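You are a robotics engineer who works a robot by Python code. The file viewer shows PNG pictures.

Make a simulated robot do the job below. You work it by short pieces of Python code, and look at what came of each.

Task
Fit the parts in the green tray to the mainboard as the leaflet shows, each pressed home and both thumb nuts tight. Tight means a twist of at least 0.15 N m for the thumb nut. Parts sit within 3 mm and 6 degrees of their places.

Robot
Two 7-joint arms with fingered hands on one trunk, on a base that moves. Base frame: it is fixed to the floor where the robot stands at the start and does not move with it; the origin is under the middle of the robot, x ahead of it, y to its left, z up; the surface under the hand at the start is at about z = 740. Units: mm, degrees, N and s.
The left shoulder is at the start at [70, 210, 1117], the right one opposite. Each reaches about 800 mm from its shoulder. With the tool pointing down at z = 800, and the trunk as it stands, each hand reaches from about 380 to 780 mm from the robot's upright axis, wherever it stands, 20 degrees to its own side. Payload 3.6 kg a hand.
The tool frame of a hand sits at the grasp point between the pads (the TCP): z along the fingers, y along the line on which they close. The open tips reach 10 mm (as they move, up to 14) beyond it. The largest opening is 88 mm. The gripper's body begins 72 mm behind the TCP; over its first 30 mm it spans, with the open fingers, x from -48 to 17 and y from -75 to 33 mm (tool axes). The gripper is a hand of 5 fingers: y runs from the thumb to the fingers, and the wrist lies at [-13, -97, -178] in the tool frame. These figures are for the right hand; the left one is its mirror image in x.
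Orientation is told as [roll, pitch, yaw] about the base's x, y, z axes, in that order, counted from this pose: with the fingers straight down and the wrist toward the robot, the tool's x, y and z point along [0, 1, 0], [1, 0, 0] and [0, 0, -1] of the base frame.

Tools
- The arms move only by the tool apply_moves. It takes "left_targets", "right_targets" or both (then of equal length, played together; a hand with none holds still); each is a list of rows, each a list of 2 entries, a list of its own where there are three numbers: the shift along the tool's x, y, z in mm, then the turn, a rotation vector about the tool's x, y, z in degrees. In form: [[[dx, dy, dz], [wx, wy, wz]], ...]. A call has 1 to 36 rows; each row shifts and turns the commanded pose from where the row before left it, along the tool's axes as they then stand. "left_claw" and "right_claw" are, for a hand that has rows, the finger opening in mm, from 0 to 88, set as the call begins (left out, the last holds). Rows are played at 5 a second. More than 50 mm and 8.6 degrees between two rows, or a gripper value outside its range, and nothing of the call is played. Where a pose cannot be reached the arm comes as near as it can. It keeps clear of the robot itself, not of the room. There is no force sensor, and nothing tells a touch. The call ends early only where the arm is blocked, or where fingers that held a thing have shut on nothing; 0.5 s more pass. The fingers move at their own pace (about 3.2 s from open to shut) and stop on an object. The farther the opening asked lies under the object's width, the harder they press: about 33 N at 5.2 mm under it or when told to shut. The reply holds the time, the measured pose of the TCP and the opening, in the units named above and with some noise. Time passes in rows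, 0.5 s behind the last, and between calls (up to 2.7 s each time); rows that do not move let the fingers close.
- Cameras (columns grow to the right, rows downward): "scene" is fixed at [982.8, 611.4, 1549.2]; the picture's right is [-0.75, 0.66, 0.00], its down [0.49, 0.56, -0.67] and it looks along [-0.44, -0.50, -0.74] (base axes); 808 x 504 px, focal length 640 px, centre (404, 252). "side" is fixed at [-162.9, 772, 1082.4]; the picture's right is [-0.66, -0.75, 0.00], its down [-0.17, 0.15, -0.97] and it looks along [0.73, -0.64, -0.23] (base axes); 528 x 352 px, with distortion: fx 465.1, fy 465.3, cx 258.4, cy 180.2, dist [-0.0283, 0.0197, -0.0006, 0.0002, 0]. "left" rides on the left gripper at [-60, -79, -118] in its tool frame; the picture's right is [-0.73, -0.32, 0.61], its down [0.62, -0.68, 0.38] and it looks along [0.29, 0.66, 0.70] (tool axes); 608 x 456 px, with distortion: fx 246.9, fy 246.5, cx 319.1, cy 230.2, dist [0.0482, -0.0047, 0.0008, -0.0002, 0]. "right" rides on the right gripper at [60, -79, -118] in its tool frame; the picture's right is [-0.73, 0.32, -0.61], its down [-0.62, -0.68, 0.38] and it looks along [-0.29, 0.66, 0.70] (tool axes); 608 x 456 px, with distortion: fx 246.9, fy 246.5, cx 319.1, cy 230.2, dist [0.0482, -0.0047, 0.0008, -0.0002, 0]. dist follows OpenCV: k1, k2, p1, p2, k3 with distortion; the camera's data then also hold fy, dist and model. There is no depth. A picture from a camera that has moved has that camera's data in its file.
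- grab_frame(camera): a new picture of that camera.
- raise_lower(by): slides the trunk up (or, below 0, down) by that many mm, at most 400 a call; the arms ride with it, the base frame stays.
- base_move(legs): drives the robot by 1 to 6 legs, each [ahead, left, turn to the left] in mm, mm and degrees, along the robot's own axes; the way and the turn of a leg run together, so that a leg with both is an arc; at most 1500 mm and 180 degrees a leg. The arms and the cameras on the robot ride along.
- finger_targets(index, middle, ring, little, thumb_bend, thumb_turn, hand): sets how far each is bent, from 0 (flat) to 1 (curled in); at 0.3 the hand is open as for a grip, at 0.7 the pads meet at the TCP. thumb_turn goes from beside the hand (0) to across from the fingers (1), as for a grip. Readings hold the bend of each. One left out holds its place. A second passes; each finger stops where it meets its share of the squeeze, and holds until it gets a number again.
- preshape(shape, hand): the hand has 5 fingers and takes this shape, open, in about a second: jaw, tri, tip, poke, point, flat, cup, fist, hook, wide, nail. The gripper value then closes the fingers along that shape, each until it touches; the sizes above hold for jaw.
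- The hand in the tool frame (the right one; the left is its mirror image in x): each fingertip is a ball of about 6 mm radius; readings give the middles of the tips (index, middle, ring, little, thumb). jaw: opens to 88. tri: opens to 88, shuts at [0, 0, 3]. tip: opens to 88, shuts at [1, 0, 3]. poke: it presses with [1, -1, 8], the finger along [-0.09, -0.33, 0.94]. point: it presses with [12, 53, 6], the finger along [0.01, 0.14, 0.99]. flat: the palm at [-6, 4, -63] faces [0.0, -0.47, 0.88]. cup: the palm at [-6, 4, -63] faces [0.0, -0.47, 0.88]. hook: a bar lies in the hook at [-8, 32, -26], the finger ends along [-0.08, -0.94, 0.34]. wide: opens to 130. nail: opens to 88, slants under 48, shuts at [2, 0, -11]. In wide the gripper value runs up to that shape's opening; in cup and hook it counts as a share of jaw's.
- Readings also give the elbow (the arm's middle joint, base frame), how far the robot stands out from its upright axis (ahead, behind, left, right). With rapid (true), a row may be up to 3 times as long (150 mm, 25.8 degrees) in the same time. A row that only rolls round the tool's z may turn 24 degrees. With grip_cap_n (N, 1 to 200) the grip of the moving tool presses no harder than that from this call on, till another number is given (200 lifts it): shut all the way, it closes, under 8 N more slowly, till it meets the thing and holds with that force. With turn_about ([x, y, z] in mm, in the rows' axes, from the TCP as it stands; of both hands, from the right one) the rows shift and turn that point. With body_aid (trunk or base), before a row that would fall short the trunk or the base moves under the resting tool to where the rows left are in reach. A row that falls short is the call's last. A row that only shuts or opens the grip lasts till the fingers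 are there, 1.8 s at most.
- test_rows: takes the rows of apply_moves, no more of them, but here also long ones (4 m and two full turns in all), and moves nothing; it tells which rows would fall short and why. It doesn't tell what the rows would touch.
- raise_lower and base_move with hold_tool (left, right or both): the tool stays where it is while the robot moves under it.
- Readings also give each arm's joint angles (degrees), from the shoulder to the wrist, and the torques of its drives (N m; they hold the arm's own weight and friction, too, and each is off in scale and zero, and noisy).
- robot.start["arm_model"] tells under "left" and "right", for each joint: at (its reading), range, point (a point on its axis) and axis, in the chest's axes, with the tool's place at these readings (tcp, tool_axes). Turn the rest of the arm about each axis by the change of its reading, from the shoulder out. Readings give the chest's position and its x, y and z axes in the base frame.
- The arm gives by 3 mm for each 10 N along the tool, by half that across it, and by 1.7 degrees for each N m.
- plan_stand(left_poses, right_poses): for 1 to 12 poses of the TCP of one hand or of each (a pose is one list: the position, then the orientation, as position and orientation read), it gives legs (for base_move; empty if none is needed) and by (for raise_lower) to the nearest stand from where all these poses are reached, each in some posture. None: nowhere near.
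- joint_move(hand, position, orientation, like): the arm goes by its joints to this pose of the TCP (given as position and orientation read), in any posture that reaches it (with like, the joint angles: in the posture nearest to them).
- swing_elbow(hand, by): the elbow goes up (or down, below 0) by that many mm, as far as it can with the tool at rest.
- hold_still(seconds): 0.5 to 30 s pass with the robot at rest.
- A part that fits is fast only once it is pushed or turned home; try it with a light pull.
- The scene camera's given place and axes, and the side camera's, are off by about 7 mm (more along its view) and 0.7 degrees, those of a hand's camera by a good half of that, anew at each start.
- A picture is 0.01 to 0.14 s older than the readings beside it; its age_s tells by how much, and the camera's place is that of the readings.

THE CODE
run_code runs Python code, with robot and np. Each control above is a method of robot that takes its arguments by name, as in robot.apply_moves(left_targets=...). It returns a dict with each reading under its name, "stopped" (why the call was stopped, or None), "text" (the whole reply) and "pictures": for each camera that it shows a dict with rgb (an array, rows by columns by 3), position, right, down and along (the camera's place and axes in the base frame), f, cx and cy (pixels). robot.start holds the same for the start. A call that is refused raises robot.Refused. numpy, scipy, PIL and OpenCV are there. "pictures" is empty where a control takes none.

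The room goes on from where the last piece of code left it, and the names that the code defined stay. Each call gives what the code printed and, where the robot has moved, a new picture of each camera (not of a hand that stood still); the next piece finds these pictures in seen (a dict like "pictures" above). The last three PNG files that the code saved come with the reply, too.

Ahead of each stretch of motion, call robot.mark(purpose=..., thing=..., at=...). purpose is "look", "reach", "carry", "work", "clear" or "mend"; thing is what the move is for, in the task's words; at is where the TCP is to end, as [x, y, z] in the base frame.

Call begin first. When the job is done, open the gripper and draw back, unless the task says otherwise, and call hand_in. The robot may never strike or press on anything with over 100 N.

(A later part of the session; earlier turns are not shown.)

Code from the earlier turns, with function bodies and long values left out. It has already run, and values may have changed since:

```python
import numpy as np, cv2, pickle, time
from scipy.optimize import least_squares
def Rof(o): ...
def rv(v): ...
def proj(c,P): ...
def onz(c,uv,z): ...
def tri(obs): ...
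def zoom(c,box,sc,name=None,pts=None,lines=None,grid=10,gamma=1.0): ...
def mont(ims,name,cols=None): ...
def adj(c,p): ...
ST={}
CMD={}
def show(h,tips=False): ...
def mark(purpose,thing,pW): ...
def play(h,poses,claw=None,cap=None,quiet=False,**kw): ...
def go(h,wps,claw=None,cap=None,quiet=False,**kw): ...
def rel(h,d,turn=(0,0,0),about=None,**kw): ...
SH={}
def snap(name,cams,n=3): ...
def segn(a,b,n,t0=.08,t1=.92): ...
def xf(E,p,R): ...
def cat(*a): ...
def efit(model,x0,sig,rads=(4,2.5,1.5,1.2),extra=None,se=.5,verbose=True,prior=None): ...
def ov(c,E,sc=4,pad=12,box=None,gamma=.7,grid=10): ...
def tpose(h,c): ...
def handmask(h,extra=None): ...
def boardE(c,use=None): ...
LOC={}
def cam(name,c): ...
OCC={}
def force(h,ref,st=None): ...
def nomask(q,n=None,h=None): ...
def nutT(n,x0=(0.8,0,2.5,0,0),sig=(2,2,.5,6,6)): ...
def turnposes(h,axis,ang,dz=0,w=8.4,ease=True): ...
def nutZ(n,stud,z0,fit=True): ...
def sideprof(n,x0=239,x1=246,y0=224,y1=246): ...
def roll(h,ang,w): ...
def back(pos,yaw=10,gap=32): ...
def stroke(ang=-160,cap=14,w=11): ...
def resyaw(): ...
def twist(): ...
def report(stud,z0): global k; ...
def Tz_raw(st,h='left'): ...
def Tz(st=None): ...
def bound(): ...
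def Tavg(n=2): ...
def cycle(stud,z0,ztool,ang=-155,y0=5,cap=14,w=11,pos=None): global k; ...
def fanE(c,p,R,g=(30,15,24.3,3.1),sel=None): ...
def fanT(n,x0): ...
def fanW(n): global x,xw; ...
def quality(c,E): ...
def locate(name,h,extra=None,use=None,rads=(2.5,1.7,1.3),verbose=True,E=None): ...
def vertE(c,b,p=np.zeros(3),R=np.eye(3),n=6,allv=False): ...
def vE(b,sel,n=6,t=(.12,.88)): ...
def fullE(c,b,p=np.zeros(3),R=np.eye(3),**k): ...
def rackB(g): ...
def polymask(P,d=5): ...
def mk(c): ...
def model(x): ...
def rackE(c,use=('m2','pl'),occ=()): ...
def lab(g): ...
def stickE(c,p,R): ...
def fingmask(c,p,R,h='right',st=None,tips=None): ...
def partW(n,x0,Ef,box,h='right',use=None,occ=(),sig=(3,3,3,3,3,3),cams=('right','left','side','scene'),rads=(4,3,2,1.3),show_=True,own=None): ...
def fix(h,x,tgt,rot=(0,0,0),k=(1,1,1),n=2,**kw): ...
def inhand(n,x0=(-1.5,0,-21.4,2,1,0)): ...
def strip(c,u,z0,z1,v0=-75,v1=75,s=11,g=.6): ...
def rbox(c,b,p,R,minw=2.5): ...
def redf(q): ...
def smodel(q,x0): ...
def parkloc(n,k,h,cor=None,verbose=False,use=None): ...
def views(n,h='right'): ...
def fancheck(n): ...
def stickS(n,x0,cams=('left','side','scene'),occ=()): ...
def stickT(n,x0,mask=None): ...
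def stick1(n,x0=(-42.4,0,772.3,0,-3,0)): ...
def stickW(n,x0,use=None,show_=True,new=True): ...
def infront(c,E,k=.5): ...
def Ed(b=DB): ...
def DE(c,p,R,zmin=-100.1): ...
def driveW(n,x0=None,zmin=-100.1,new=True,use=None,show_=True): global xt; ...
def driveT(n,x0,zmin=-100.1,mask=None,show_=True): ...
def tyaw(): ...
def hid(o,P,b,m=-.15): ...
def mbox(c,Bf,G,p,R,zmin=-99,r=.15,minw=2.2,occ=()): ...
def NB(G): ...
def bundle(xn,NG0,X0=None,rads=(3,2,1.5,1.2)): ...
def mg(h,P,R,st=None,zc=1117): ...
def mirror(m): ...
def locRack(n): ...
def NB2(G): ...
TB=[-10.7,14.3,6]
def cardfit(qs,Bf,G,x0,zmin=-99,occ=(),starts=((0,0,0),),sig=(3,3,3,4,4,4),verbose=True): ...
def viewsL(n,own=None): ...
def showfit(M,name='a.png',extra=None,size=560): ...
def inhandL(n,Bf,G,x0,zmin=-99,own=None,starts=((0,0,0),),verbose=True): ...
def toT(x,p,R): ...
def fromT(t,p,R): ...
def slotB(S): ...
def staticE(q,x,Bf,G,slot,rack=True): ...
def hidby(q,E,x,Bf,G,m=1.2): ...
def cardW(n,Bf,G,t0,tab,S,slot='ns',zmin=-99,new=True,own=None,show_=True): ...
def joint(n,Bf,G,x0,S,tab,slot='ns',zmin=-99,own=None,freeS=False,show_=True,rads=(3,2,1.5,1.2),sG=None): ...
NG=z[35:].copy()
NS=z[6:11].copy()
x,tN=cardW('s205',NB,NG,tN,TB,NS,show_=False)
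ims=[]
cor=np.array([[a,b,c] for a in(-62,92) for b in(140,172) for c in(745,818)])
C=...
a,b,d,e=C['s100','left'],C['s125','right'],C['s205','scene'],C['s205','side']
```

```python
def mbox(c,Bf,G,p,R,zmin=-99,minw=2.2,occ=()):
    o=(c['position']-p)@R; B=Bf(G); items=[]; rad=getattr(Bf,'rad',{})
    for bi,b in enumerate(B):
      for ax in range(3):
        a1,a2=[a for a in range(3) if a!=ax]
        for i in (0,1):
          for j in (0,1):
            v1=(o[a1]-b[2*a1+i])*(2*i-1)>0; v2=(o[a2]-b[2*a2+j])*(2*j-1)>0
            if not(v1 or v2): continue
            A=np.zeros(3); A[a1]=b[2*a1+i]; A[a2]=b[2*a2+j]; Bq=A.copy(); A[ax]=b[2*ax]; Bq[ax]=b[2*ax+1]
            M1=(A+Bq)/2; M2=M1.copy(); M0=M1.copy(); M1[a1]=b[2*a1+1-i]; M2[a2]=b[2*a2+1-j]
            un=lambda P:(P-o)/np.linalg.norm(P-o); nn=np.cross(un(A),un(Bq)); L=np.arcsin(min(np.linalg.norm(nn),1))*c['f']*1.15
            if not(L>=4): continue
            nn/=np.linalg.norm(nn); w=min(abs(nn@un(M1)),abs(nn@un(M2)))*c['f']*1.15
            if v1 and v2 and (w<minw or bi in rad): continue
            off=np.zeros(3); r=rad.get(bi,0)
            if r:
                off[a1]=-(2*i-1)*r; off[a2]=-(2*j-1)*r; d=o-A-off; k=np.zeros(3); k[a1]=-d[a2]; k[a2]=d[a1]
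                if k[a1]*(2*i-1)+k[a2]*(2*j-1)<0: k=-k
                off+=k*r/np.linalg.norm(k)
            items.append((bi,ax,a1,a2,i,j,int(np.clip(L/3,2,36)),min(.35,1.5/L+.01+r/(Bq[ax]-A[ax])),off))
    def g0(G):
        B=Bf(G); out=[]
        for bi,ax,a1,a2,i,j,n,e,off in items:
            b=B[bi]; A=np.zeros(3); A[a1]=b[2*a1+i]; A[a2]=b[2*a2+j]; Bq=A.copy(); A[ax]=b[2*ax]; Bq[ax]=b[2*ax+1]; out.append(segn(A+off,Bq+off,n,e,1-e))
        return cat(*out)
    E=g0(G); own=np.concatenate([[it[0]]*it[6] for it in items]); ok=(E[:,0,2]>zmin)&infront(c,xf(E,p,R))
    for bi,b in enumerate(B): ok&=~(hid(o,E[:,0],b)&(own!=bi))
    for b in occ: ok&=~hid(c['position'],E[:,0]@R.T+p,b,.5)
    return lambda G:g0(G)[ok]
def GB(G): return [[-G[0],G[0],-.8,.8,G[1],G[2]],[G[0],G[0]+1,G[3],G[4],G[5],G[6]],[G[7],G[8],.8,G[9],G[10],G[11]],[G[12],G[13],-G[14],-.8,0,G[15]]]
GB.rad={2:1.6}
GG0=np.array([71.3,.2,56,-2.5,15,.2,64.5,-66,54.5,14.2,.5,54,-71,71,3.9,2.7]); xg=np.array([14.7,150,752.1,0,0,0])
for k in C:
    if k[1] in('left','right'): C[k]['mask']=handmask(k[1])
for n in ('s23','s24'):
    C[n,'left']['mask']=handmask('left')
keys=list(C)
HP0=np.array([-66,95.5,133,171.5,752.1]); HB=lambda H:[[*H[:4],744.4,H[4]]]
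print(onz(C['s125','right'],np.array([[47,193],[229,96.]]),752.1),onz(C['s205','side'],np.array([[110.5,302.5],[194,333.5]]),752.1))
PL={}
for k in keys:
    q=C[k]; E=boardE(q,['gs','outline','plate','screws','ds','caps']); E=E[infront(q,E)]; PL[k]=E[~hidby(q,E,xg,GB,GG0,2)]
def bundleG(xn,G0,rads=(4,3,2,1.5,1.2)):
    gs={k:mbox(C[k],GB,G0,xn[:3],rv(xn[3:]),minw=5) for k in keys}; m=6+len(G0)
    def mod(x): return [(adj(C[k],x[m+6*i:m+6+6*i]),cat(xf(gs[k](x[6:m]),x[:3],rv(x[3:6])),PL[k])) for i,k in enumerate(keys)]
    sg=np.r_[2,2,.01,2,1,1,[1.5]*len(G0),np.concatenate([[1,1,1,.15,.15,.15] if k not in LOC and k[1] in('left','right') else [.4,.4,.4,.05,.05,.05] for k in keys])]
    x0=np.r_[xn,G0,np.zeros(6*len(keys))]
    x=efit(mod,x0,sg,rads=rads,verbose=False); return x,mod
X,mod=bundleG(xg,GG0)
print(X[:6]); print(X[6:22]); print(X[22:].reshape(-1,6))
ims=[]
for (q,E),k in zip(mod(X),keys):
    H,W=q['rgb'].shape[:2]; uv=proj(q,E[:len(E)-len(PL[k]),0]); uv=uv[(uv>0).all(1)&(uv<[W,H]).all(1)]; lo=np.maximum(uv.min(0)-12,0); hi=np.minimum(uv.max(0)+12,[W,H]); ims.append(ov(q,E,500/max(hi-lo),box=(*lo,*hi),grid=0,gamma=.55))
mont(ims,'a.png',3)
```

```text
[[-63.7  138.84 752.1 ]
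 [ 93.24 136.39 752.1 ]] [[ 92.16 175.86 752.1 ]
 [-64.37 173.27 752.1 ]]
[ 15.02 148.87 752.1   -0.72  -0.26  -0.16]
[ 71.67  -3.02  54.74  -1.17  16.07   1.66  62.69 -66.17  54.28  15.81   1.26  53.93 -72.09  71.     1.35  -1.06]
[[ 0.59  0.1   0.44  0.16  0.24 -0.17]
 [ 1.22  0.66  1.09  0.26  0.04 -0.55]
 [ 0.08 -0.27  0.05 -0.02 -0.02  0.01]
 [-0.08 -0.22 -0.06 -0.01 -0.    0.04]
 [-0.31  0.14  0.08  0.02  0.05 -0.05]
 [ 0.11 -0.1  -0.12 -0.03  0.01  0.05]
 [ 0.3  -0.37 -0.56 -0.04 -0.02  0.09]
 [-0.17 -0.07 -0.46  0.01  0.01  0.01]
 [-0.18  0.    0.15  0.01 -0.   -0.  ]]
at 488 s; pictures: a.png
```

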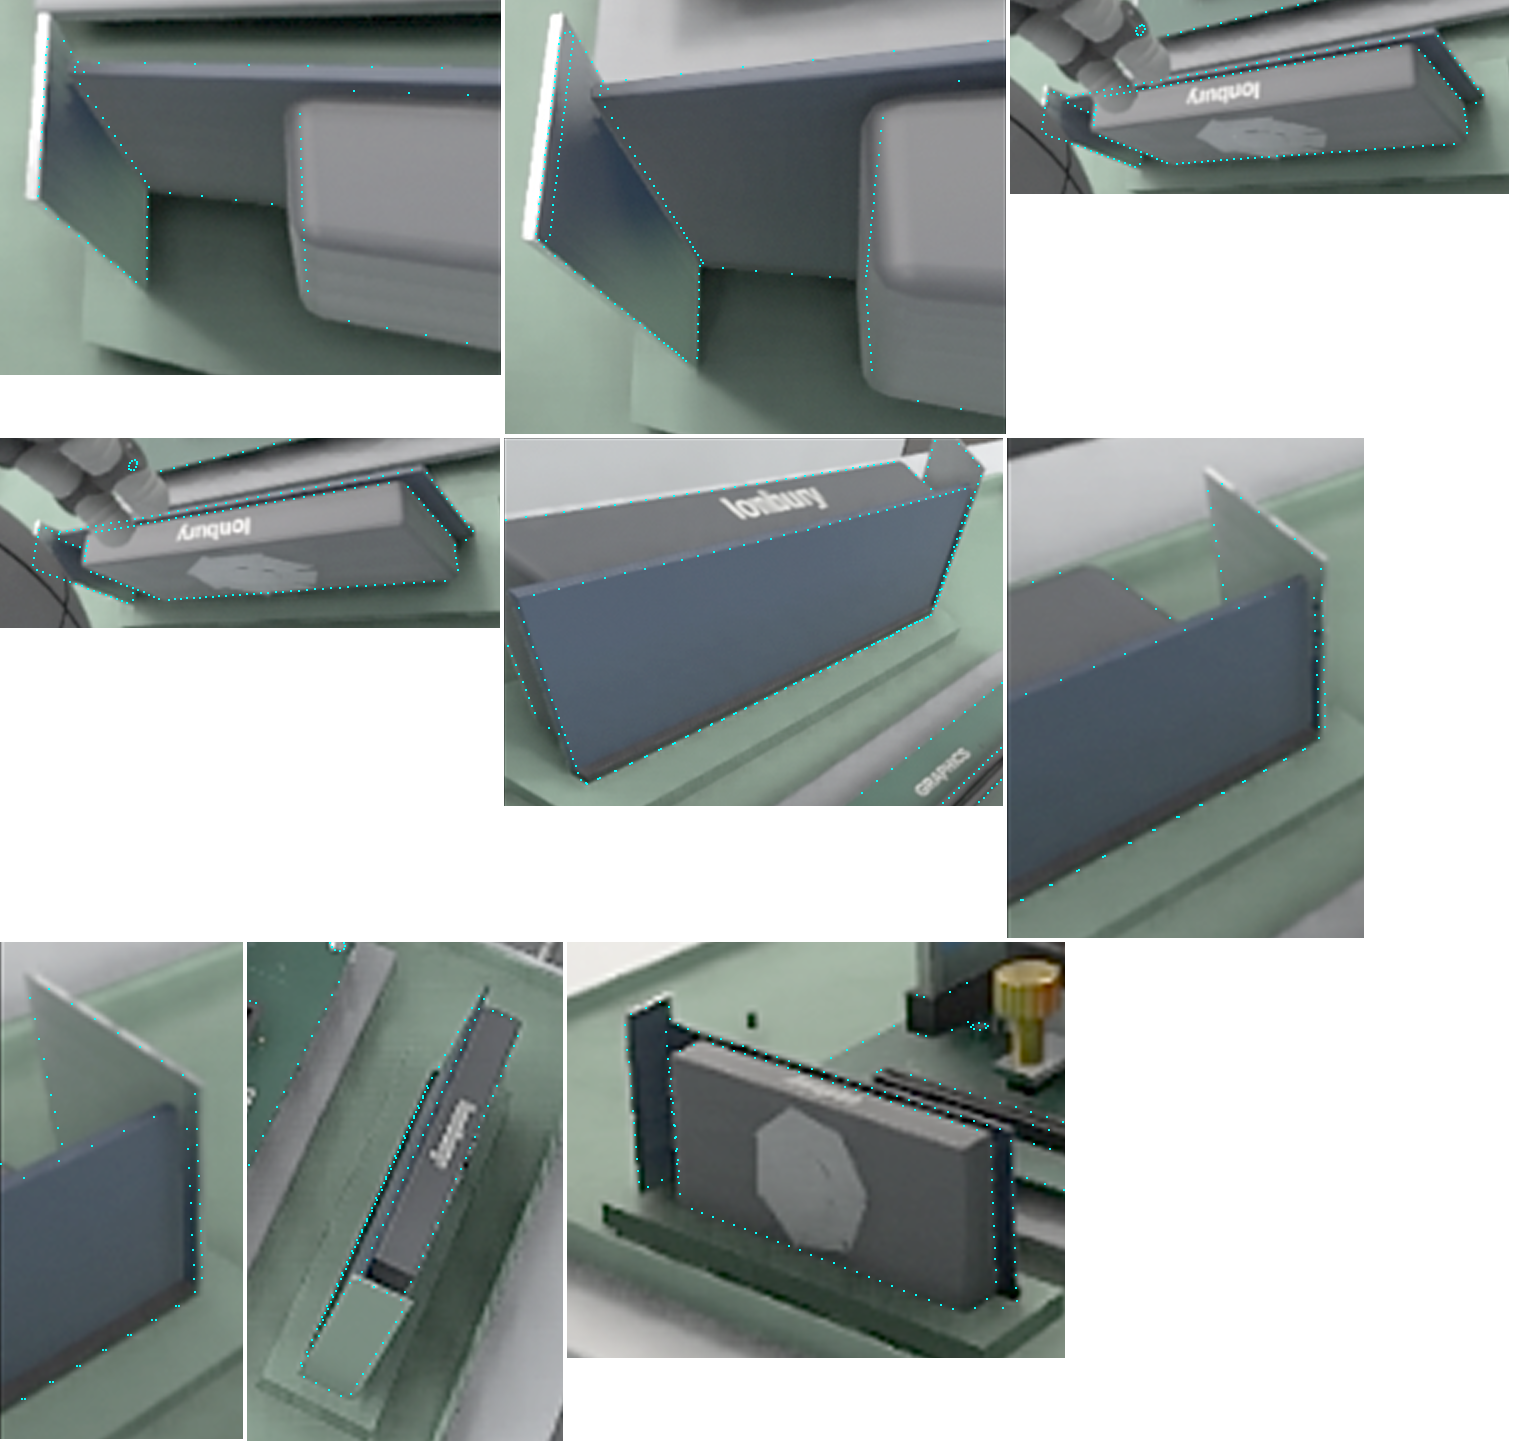

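```python
OCC['nic']=[15.3,80.3,-90.7,-89,772,817.8]; OCC['nicb']=[79.3,80.3,-92.4,-75,772,827.8]; OCC['nicc']=[59.6,79.3,-89,-75.8,786.3,803.3]
mark('clear','network card',[44,-92,840])
p,R=CMD['left']
play('left',[(p+[0,0,-2.2],R),(p+[0,0,-2.8],R),(p+[0,0,-2.8],R),(p+[0,0,-2],R)],claw=22)
assert ST['left_finger_gap']>12
mark('reach','graphics card',[13,156,800])
RG=Rof([0,0,-90])
go('left',[(p+[-5,2,34],R),([20,10,868],rv([0,-5,0])@RG),([13.3,157,858],RG),([13.3,157,824],RG)],claw=34,rnd=35)
snap('s206',['right','left','scene','side'])
c0=cam('s206','left'); xg=np.array([14.7,150,752.1,0,0,0])
c=locate('s206','left',E=staticE(c0,xg,GB,GG0,None))
E=xf(mbox(c,GB,GG0,xg[:3],rv(xg[3:]))(GG0),xg[:3],rv(xg[3:]))
mont([ov(c,cat(E,c['E']),3.2,box=(220,20,608,380),grid=0)],'a.png')
```

```text
t=489.4 left p=[ 49.86 -91.76 810.55] o=[ 10.98  -3.03 -85.61] gap=21.8 stop=None meas-cmd=[ 1.52 -0.58  0.12] drot=[-0.4  -0.18  0.15]
   q [94.9, 30.1, -121.3, 95.1, 108.7, -20.7, -39.2] tau [14.49, 0.05, 5.61, -0.49, 0.11, 0.39, 0.01]
   tips [[-7.4, 16.9, 3.3], [8.0, 16.8, 3.0], [21.0, -4.9, -48.8], [31.1, -5.0, -55.6], [0.2, -17.9, 1.9]] bend [0.6, 0.6, 0.97, 0.99, 0.6, 1.0]
t=492.1 left p=[ 13.51 157.77 822.03] o=[  0.27  -0.47 -89.85] gap=33.7 stop=None meas-cmd=[ 0.21  0.77 -1.97] drot=[-0.47 -0.27  0.15]
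   q [91.3, 61.8, -112.8, 89.2, 131.3, -56.2, -82.3] tau [11.23, -0.49, 5.55, -0.5, 0.33, 0.08, 0.01]
   tips [[-6.5, 22.9, 3.3], [7.4, 24.0, 3.6], [20.4, -6.4, -46.5], [29.9, -7.5, -52.1], [-0.3, -24.1, 1.9]] bend [0.54, 0.55, 0.95, 0.96, 0.54, 1.0]
s206 left true tool [ 13.14 157.46 822.69] [  0.02  -0.68 -90.01] true-cmd [-0.16  0.46 -1.31] true-cam [-0.38 -0.31  0.65] true-read [-0.59 -0.72 -0.61]
   alt [(156, 0.0), (156, 0.1), (156, 0.0), (155, 0.1), (155, 0.0)]
at 492 s; pictures: scene, left, side, a.png
```

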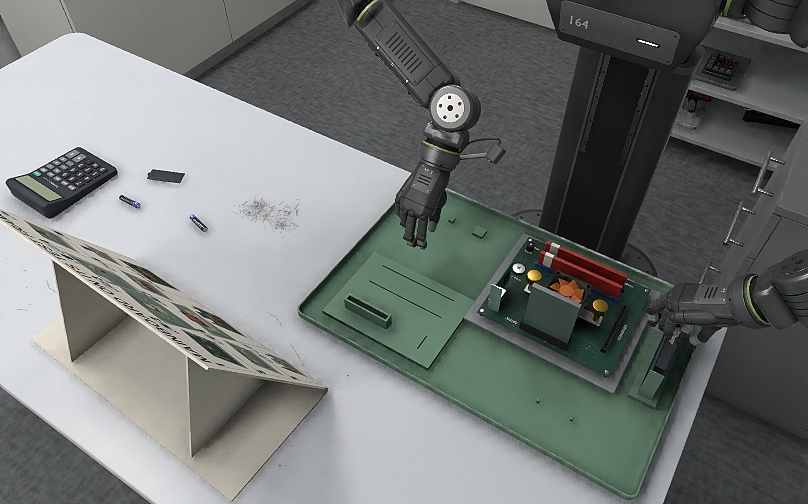

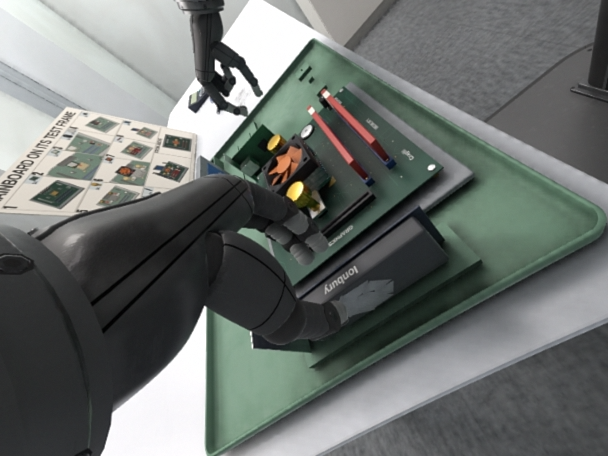

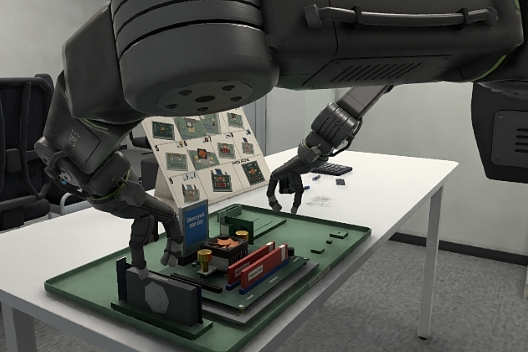

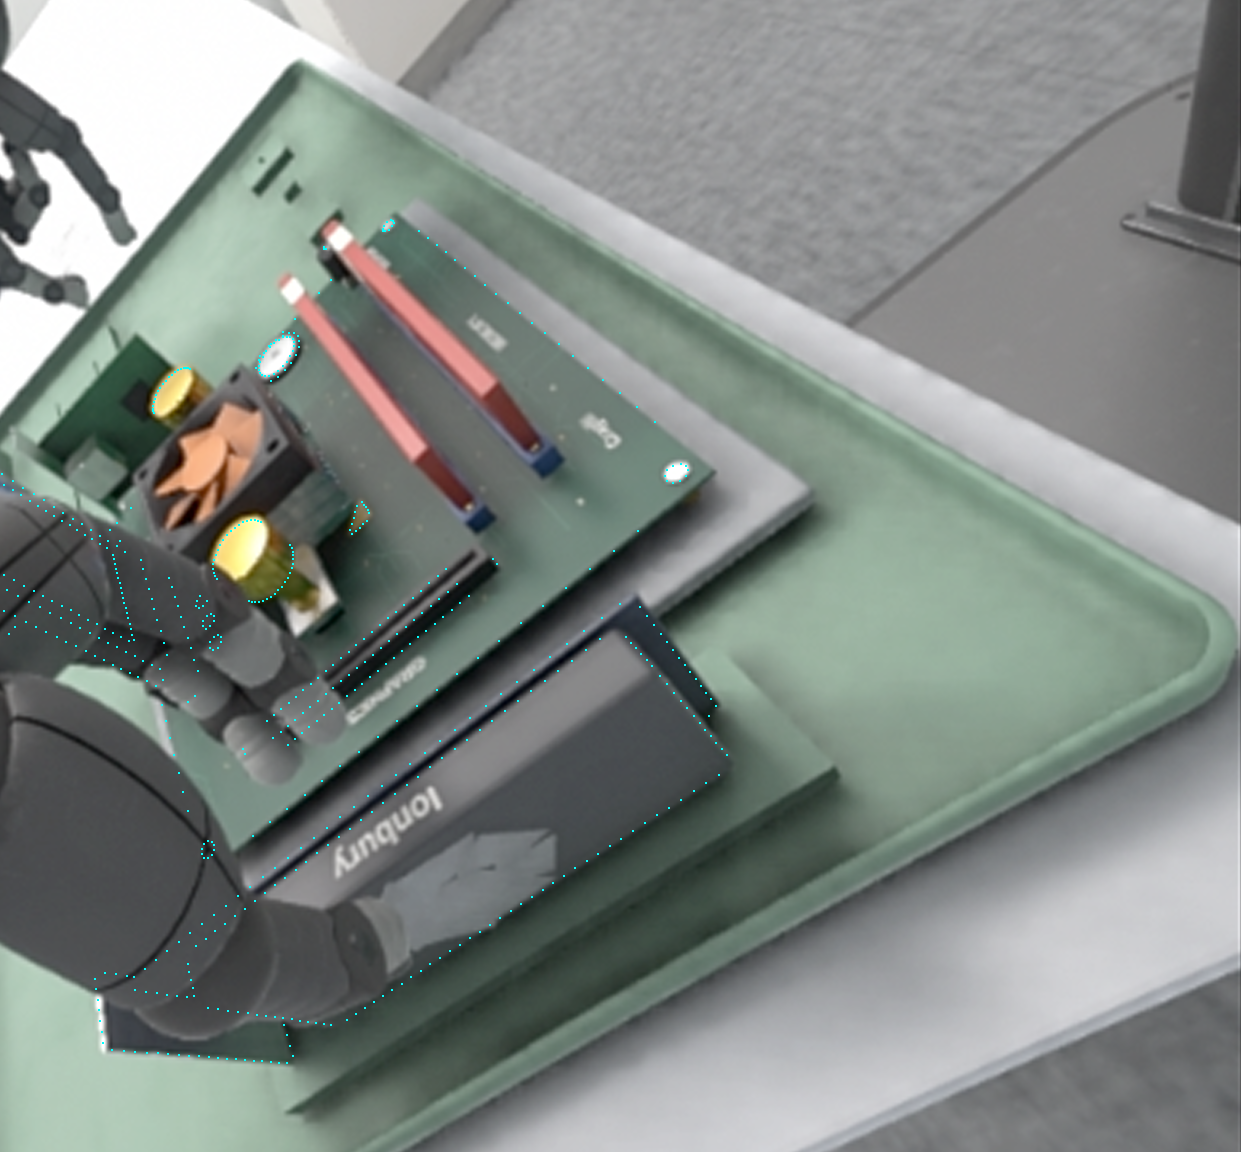

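```python
mW=np.zeros((456,608),np.uint8); cv2.fillPoly(mW,[np.array([[0,200],[235,168],[305,205],[330,235],[332,252],[312,270],[300,295],[342,296],[352,325],[335,338],[280,348],[255,336],[215,310],[110,456],[0,456]],np.int32)],1)
C['s206','left']=nomask(c); C['s206','left']['mask']=mW>0
for n in ('s100','s194'): C[n,'left']['mask']=handmask('left',[[[270,205],[330,235],[325,255],[305,265],[285,260]]])
def GB(G): return [[-G[0],G[0],-.8,.8,G[1],G[2]],[G[0],G[0]+1,G[3],G[4],G[5],G[6]],[G[7],G[8],-.5,G[9],G[10],G[11]],[G[12],G[13],-G[14],-.5,-.1,G[15]]]
GB.rad={2:1.5}
keys=list(C); q=C['s206','left']; PL['s206','left']=c['E']
GG0=np.array([71.5,.2,56,-2.5,14.8,.2,64.5,-65.5,55.5,14.2,1.2,54,-71.5,71.5,3.9,2.7]); sG=np.array([1,.2,1,.4,.4,.3,1,1,1,1,1,1,1,1,.3,.3])
def bundleG(xn,G0,rads=(3,2,1.5,1.2)):
    gs={k:mbox(C[k],GB,G0,xn[:3],rv(xn[3:]),minw=2.5) for k in keys}; m=6+len(G0)
    def mod(x): return [(adj(C[k],x[m+6*i:m+6+6*i]),cat(xf(gs[k](x[6:m]),x[:3],rv(x[3:6])),PL[k])) for i,k in enumerate(keys)]
    sg=np.r_[2,2,.01,2,.2,.3,sG,np.concatenate([[1,1,1,.15,.15,.15] if k not in LOC and k[1] in('left','right') else [.4,.4,.4,.05,.05,.05] for k in keys])]
    x0=np.r_[xn,G0,np.zeros(6*len(keys))]
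    x=efit(mod,x0,sg,rads=rads,verbose=False); return x,mod
keys=[k for k in keys if k[0] not in('s23','s24')]
X,mod=bundleG(np.array([14.9,149.8,752.1,0,0,0]),GG0)
print(X[:6]); print(X[6:22]); print(X[22:].reshape(-1,6))
ims=[]
for (q,E),k in zip(mod(X),keys):
    H,W=q['rgb'].shape[:2]; uv=proj(q,E[:len(E)-len(PL[k]),0]); uv=uv[(uv>0).all(1)&(uv<[W,H]).all(1)]; lo=np.maximum(uv.min(0)-12,0); hi=np.minimum(uv.max(0)+12,[W,H]); ims.append(ov(q,E,(760 if k[0] in('s206','s125') else 500)/max(hi-lo),box=(*lo,*hi),grid=0,gamma=.55))
mont([ims[2],ims[7]],'a.png',2); mont([ims[3],ims[5],ims[6]],'b.png',3)
```

```text
[ 14.34 150.16 752.1    0.12  -0.04  -0.12]
[ 71.66   0.21  54.04  -2.44  15.41   0.26  63.34 -66.05  54.97  14.74   1.55  54.16 -71.44  71.5    2.79   2.7 ]
[[ 0.16 -0.13 -0.03 -0.01 -0.02 -0.02]
 [ 0.04 -0.11 -0.12 -0.01 -0.01  0.01]
 [-0.2   0.05  0.12 -0.02  0.04 -0.04]
 [ 0.05  0.09  0.08 -0.    0.    0.  ]
 [ 0.21 -0.26 -0.46 -0.02 -0.02  0.05]
 [-0.14  0.    0.07  0.01 -0.01  0.01]
 [-0.08 -0.17  0.16  0.    0.    0.01]
 [ 0.04  0.36  0.05  0.05 -0.01  0.  ]]
at 492 s; pictures: a.png, b.png
```

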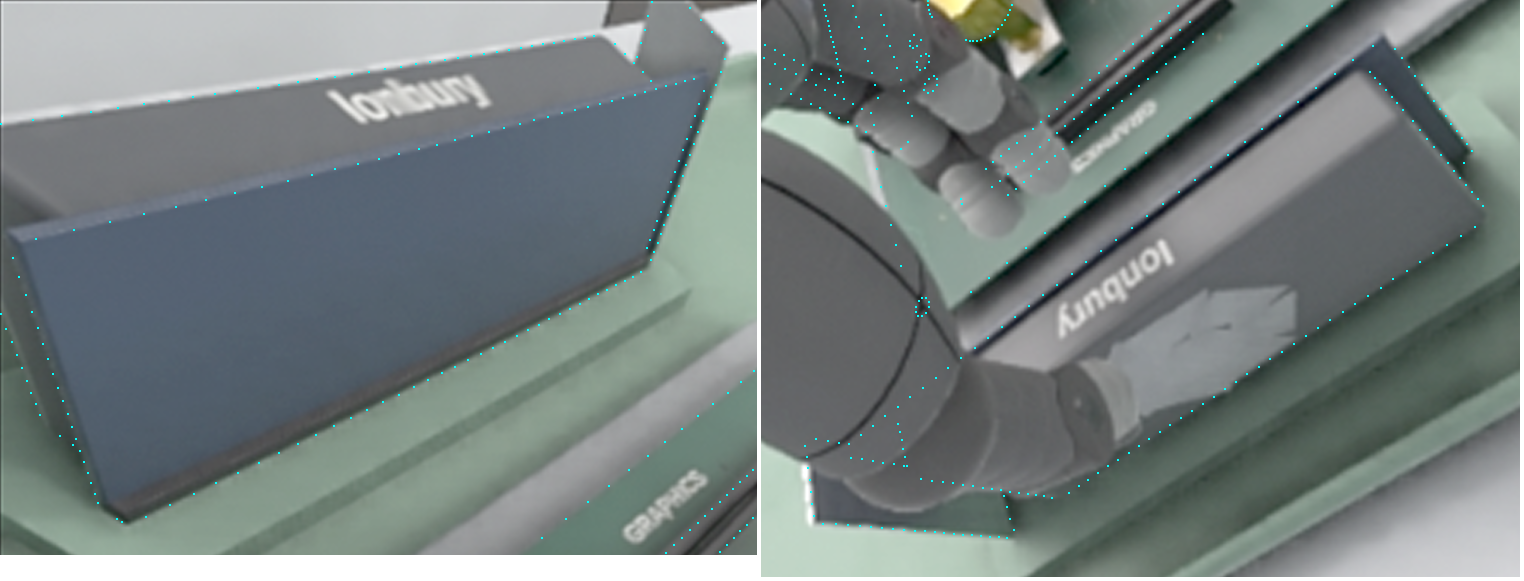

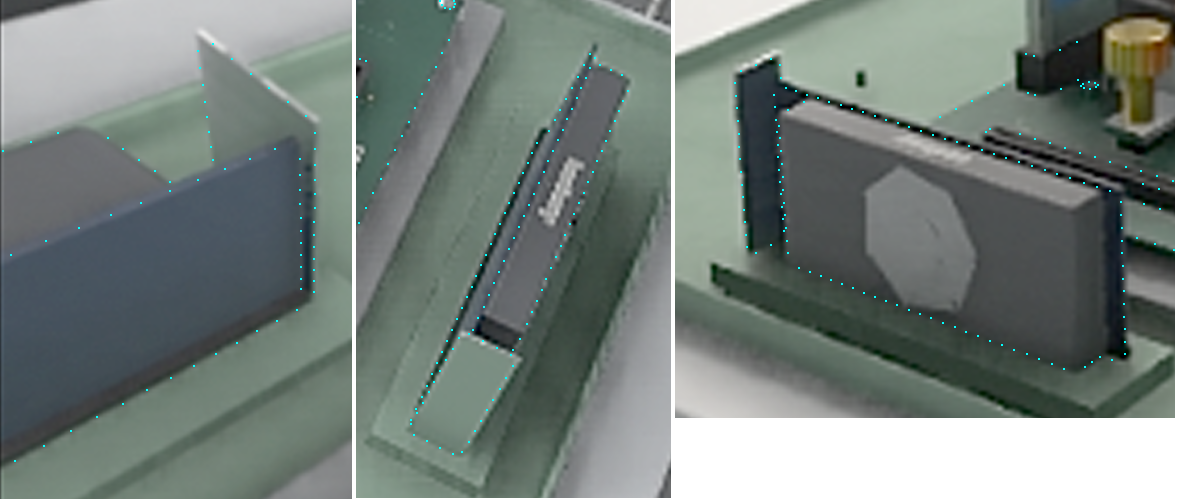

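```python
pts={('s24','left'):[(421.3,167.5),(409.7,262.5),(477.7,316.5),(432.5,197.5),(433,203),(478.3,274)],('s23','left'):[(453.7,228.7),(449.8,292.3),(487,323.8),(460,245.5),(460.5,249.7),(487,289.8)]}
GG0=np.array([71.6,.2,56,-2.5,15,.2,64.5,-65.8,55.5,14.6,1.5,54.1,-71.5,71.5,3.6,2.7]); x0=np.array([14.6,149.8,752.1,0,0,0])
def P6(G): return np.array([[G[0],G[3],G[6]],[G[0],G[4],G[6]],[G[0],G[4],G[5]],[G[0],-.8,G[2]],[G[0],.8,G[2]],[G[0],.8,G[1]]])
def f_(z):
    G=GG0.copy(); G[[2,3,4,6]]=z[:4]
    return np.concatenate([((proj(adj(C[k],z[4+6*i:10+6*i]),P6(G)+x0[:3])-pts[k])/.4).ravel() for i,k in enumerate(pts)]+[z[4:]/np.tile([1.5,1.5,1.5,.25,.25,.25],2)])
r=least_squares(f_,np.r_[GG0[[2,3,4,6]],np.zeros(12)]); print(r.x,np.abs(r.fun).max())
for i,k in enumerate(pts): C[k]=adj(C[k],r.x[4+6*i:10+6*i])
GG0[[2,3,4,6]]=r.x[:4]; keys=list(C); sG=np.array([1,.2,.4,.2,.3,.3,.5,1,1,1,1,1,1,1,.5,.3])
def bundleG(xn,G0,rads=(2,1.5,1.2,1.2)):
    gs={k:mbox(C[k],GB,G0,xn[:3],rv(xn[3:]),minw=1.6) for k in keys}; m=6+len(G0)
    def mod(x): return [(adj(C[k],x[m+6*i:m+6+6*i]),cat(xf(gs[k](x[6:m]),x[:3],rv(x[3:6])),PL[k])) for i,k in enumerate(keys)]
    sg=np.r_[2,2,.01,2,.2,.3,sG,np.concatenate([[1,1,1,.15,.15,.15] if k not in LOC and k[1] in('left','right') else [.4,.4,.4,.05,.05,.05] for k in keys])]
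    x0=np.r_[xn,G0,np.zeros(6*len(keys))]
    x=efit(mod,x0,sg,rads=rads,verbose=False); return x,mod
X,mod=bundleG(x0,GG0)
print(X[:6]); print(X[6:22]); print([round(quality(q,E)) for q,E in mod(X)])
ims=[]
for (q,E),k in zip(mod(X),keys):
    H,W=q['rgb'].shape[:2]; uv=proj(q,E[:len(E)-len(PL[k]),0]); uv=uv[(uv>0).all(1)&(uv<[W,H]).all(1)]; lo=np.maximum(uv.min(0)-12,0); hi=np.minimum(uv.max(0)+12,[W,H]); ims.append(ov(q,E,(760 if k[0] in('s206','s125') else 480)/max(hi-lo),box=(*lo,*hi),grid=0,gamma=.55))
mont([ims[4],ims[9]],'a.png',2); mont([ims[0],ims[1],ims[5],ims[7],ims[8],ims[3]],'b.png',3)
```

```text
[56.81 -2.75 16.01 65.24  0.75 -0.26 -0.69 -0.07  0.16 -0.08  0.65 -0.2  -0.82 -0.06  0.13 -0.19] 2.2759485843990035
[ 14.33 149.81 752.1   -0.04   0.03  -0.07]
[ 71.7    0.25  56.57  -2.52  15.87   0.45  64.9  -66.03  54.76  15.     1.21  54.5  -71.11  71.5    3.03   1.91]
[128, 177, 222, 224, 217, 119, 114, 186, 136, 261]
at 492 s; pictures: a.png, b.png
```

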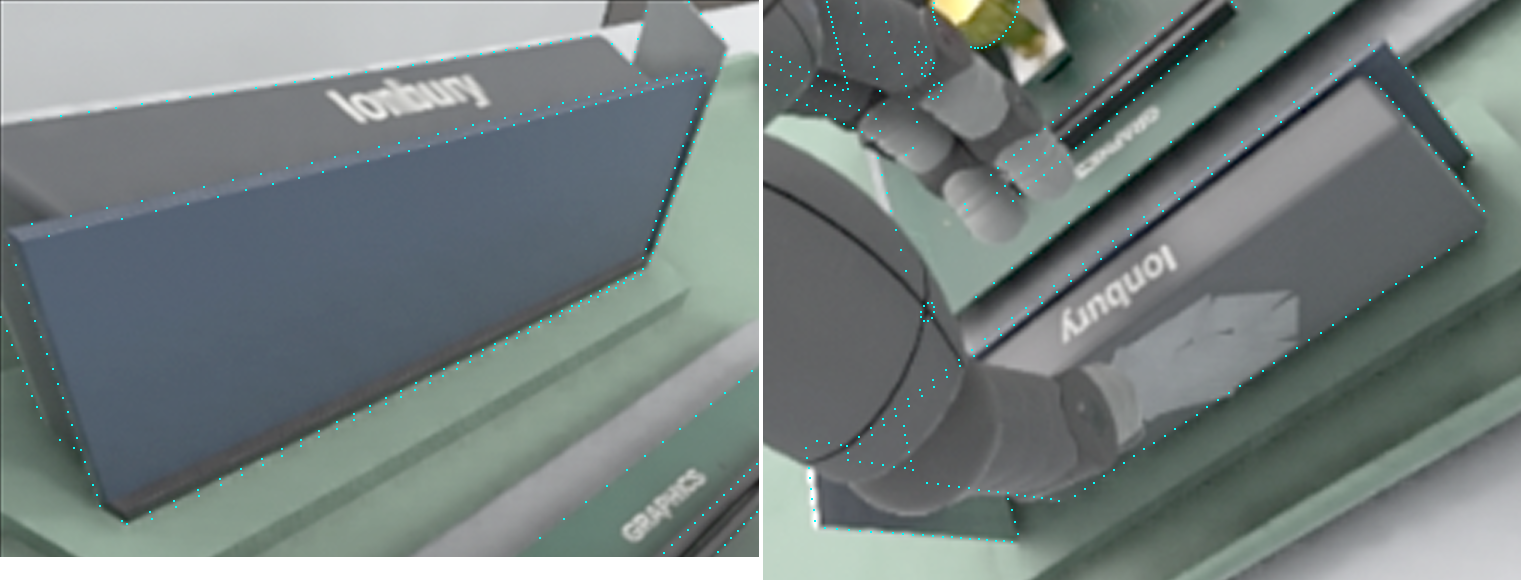

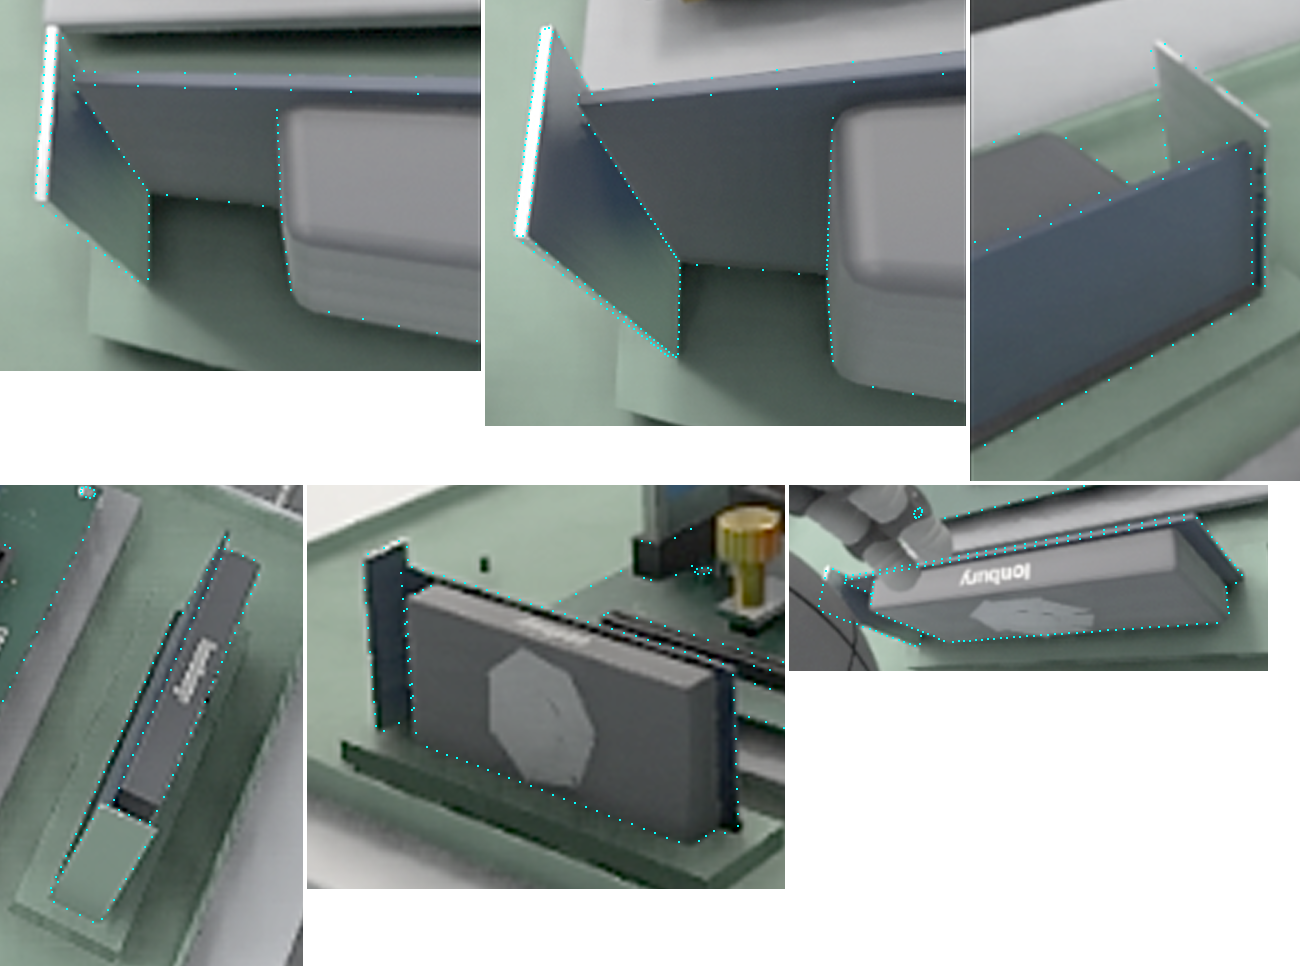

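```python
GG=X[6:22].copy(); xg=X[:6].copy(); c206=mod(X)[-1][0]; pt,Rt=tpose('left',c206); print(pt)
p,R=CMD['left']; R=rv([.6,0,0])@R
go('left',[(p+np.array([13.8,155.3,801])-pt,R)],n=5,claw=27,cap=6)
snap('s207',['right','left','scene','side'])
def locG(n):
    c0=cam(n,'left'); return locate(n,'left',E=cat(staticE(c0,xg,GB,GG,None),xf(mbox(c0,GB,GG,xg[:3],rv(xg[3:]))(GG),xg[:3],rv(xg[3:]))))
c=locG('s207'); refL=dict(ST)
mont([ov(c,c['E'],4,box=(220,150,500,370),grid=0),zoom(SH['s207']['side'],(100,200,230,340),5,grid=0,gamma=.6)],'a.png')
```

```text
[ 13.34 157.63 822.95]
t=493.7 left p=[ 13.74 154.34 800.63] o=[  0.15   0.17 -89.87] gap=24.6 stop=None meas-cmd=[-0.03 -0.33 -1.42] drot=[-0.43 -0.15  0.13]
   q [88.3, 60.3, -112.6, 87.9, 130.7, -54.0, -83.3] tau [11.99, 0.62, 5.28, -0.27, 0.32, 0.1, 0.07]
   tips [[-6.8, 19.8, 4.0], [7.1, 19.0, 4.3], [20.4, -6.4, -46.5], [30.4, -6.9, -51.9], [0.3, -19.9, 3.5]] bend [0.57, 0.57, 0.95, 0.96, 0.59, 1.0]
s207 left true tool [ 13.52 154.51 800.74] [ -0.11  -0.05 -90.1 ] true-cmd [-0.24 -0.15 -1.3 ] true-cam [-0.22  0.18  0.12] true-read [-0.94  0.2  -0.96]
   alt [(246, 0.0), (246, 0.0), (246, 0.0), (246, 0.0), (246, 0.0)]
at 494 s; pictures: scene, left, side, a.png
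```

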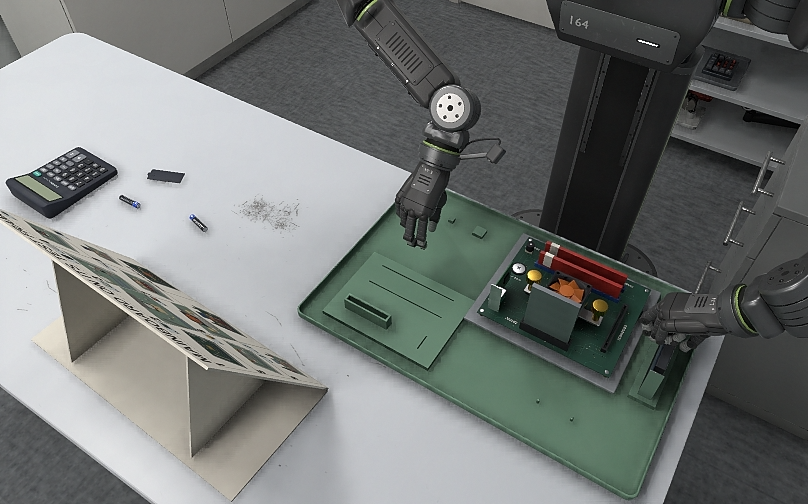

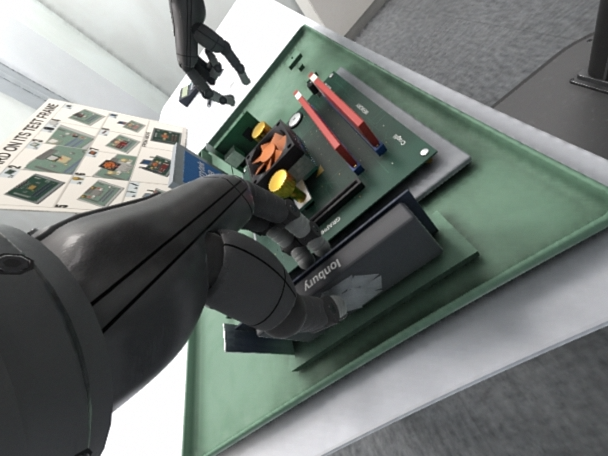

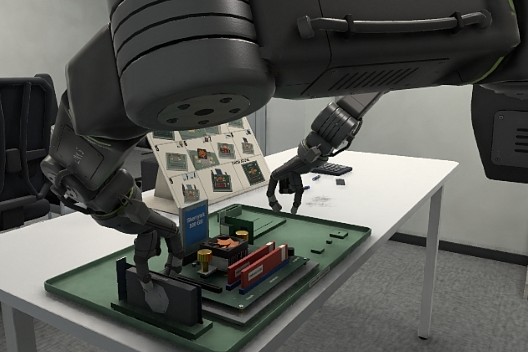

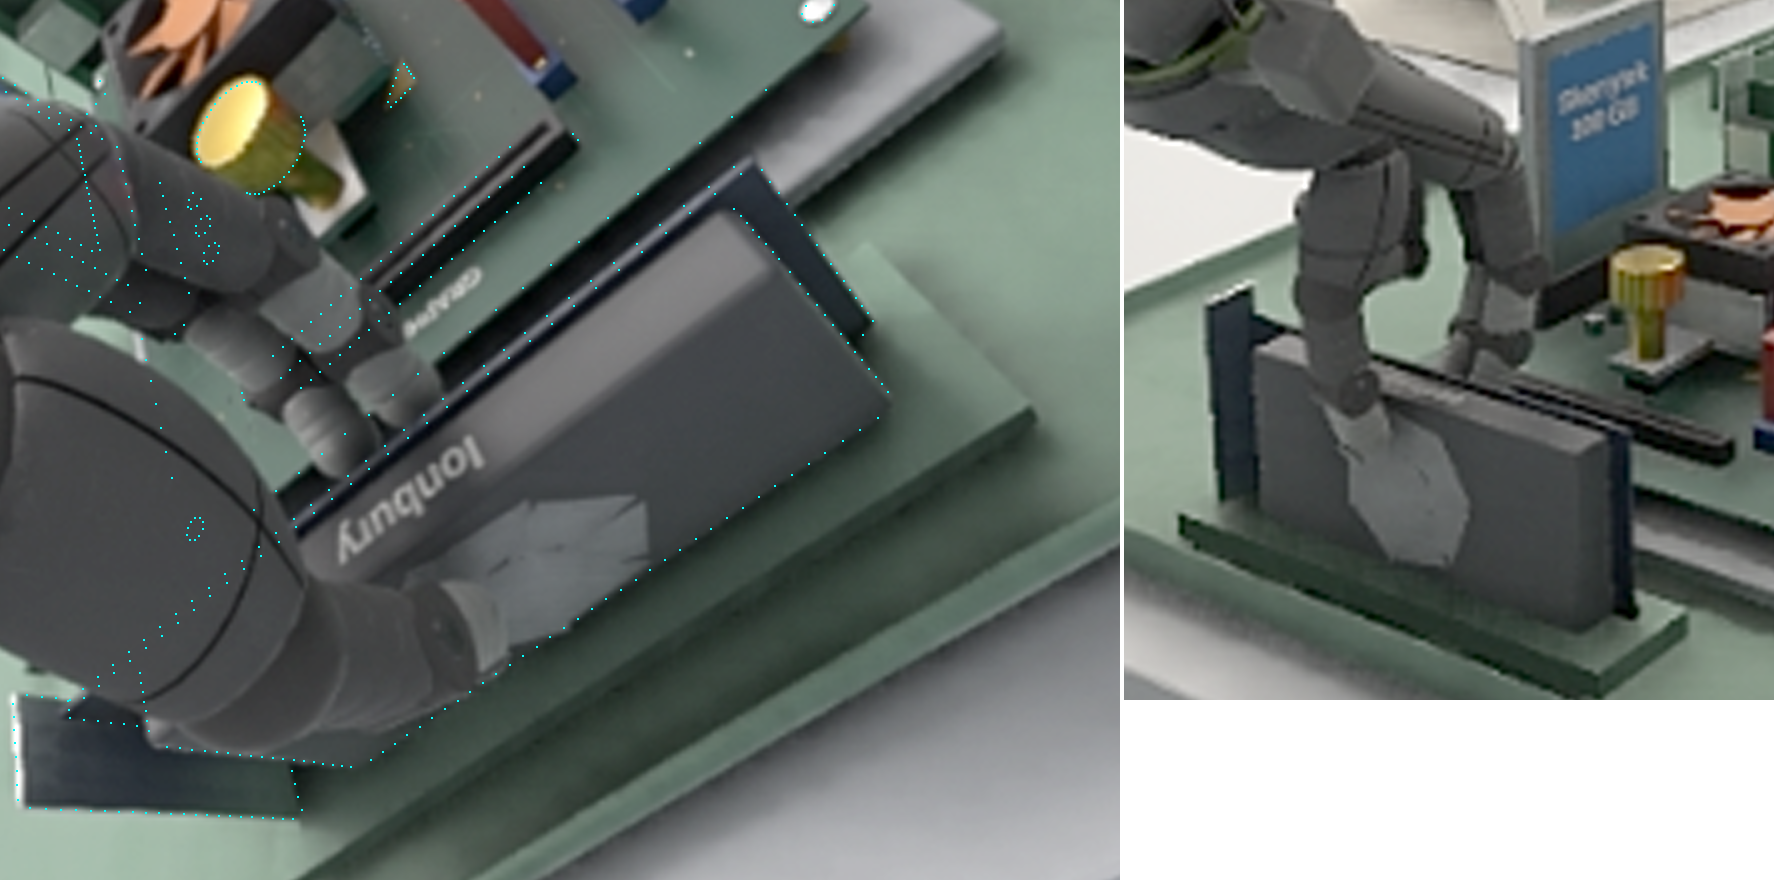

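```python
p,R=CMD['left']; p=p+[0,.8,0]
play('left',[(p,R)]*6,claw=0,cap=6)
mL=np.zeros((456,608),np.uint8); cv2.fillPoly(mL,[np.array([[0,200],[235,168],[300,210],[322,235],[333,250],[326,260],[303,275],[303,287],[335,285],[346,295],[345,312],[330,320],[300,328],[275,336],[250,330],[215,310],[110,456],[0,456]],np.int32)],1); GRIPL=mL>0
snap('s208',['right','left','scene','side'])
tG=toT(xg,*tpose('left',c)); ST7=((0,0,0),(0,3,0),(0,-3,0),(0,0,3),(0,0,-3),(3,0,0),(-3,0,0))
tG,M=inhandL('s208',GB,GG,tG,own=GRIPL,starts=ST7); print(fromT(tG,*tpose('left',cam('s208','left'))))
assert 8<ST['left_finger_gap']<17
mark('carry','graphics card',[7,88,821])
play('left',[(p+[0,0,z_],R) for z_ in (1.5,4.5,9,15,22,28)])
snap('s209',['right','left','scene','side'])
tG,M=inhandL('s209',GB,GG,tG,own=GRIPL,starts=ST7); print(fromT(tG,*tpose('left',cam('s209','left'))),tG[0],force('left',refL)); show('left',True)
mont([ov(*M[0],4,box=(210,150,500,370),grid=0),zoom(SH['s209']['side'],(100,200,230,340),5,grid=0,gamma=.6)],'a.png')
```

```text
t=495.6 left p=[ 12.95 155.57 800.5 ] o=[  0.3    0.08 -89.9 ] gap=9.7 stop=None meas-cmd=[-0.81  0.1  -1.55] drot=[-0.52 -0.3   0.1 ]
   q [88.2, 60.4, -112.6, 87.9, 130.7, -54.1, -83.4] tau [11.88, 0.06, 5.6, -0.58, 0.33, 0.08, 0.04]
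   tips [[-8.7, 9.9, 4.7], [8.2, 11.3, 4.0], [20.9, -6.8, -52.7], [29.9, -6.1, -57.0], [-0.4, -14.2, 2.5]] bend [0.65, 0.65, 1.0, 1.0, 0.64, 1.0]
  in-hand quality 113 217
[ 14.1  150.25 751.19  -0.02  -0.16   0.28]
t=497.3 left p=[ 13.33 156.88 828.65] o=[  0.26   0.16 -89.88] gap=9.3 stop=None meas-cmd=[-0.43  1.41 -1.4 ] drot=[-0.44 -0.26  0.12]
   q [92.4, 61.7, -113.2, 90.0, 130.5, -56.2, -80.9] tau [12.47, -0.12, 6.2, -0.19, 0.48, -0.04, 0.08]
  in-hand quality 129 217
[ 15.27 152.36 779.99   0.47  -1.05  -0.2 ] [ 1.71  4.66 48.65] [ 0.39  0.48 -2.08 -0.06 -0.02  0.05]
t=497.3 left p=[ 13.33 156.88 828.65] o=[  0.26   0.16 -89.88] gap=9.3 stop=None meas-cmd=[-0.43  1.41 -1.4 ] drot=[-0.44 -0.26  0.12]
   q [92.4, 61.7, -113.2, 90.0, 130.5, -56.2, -80.9] tau [12.47, -0.12, 6.2, -0.19, 0.48, -0.04, 0.08]
   tips [[-8.7, 9.9, 4.7], [8.2, 11.3, 4.0], [21.6, -4.7, -55.4], [31.0, -5.0, -59.4], [-0.4, -14.2, 2.5]] bend [0.65, 0.65, 1.0, 1.0, 0.64, 1.0]
at 497 s; pictures: scene, left, side, a.png
```

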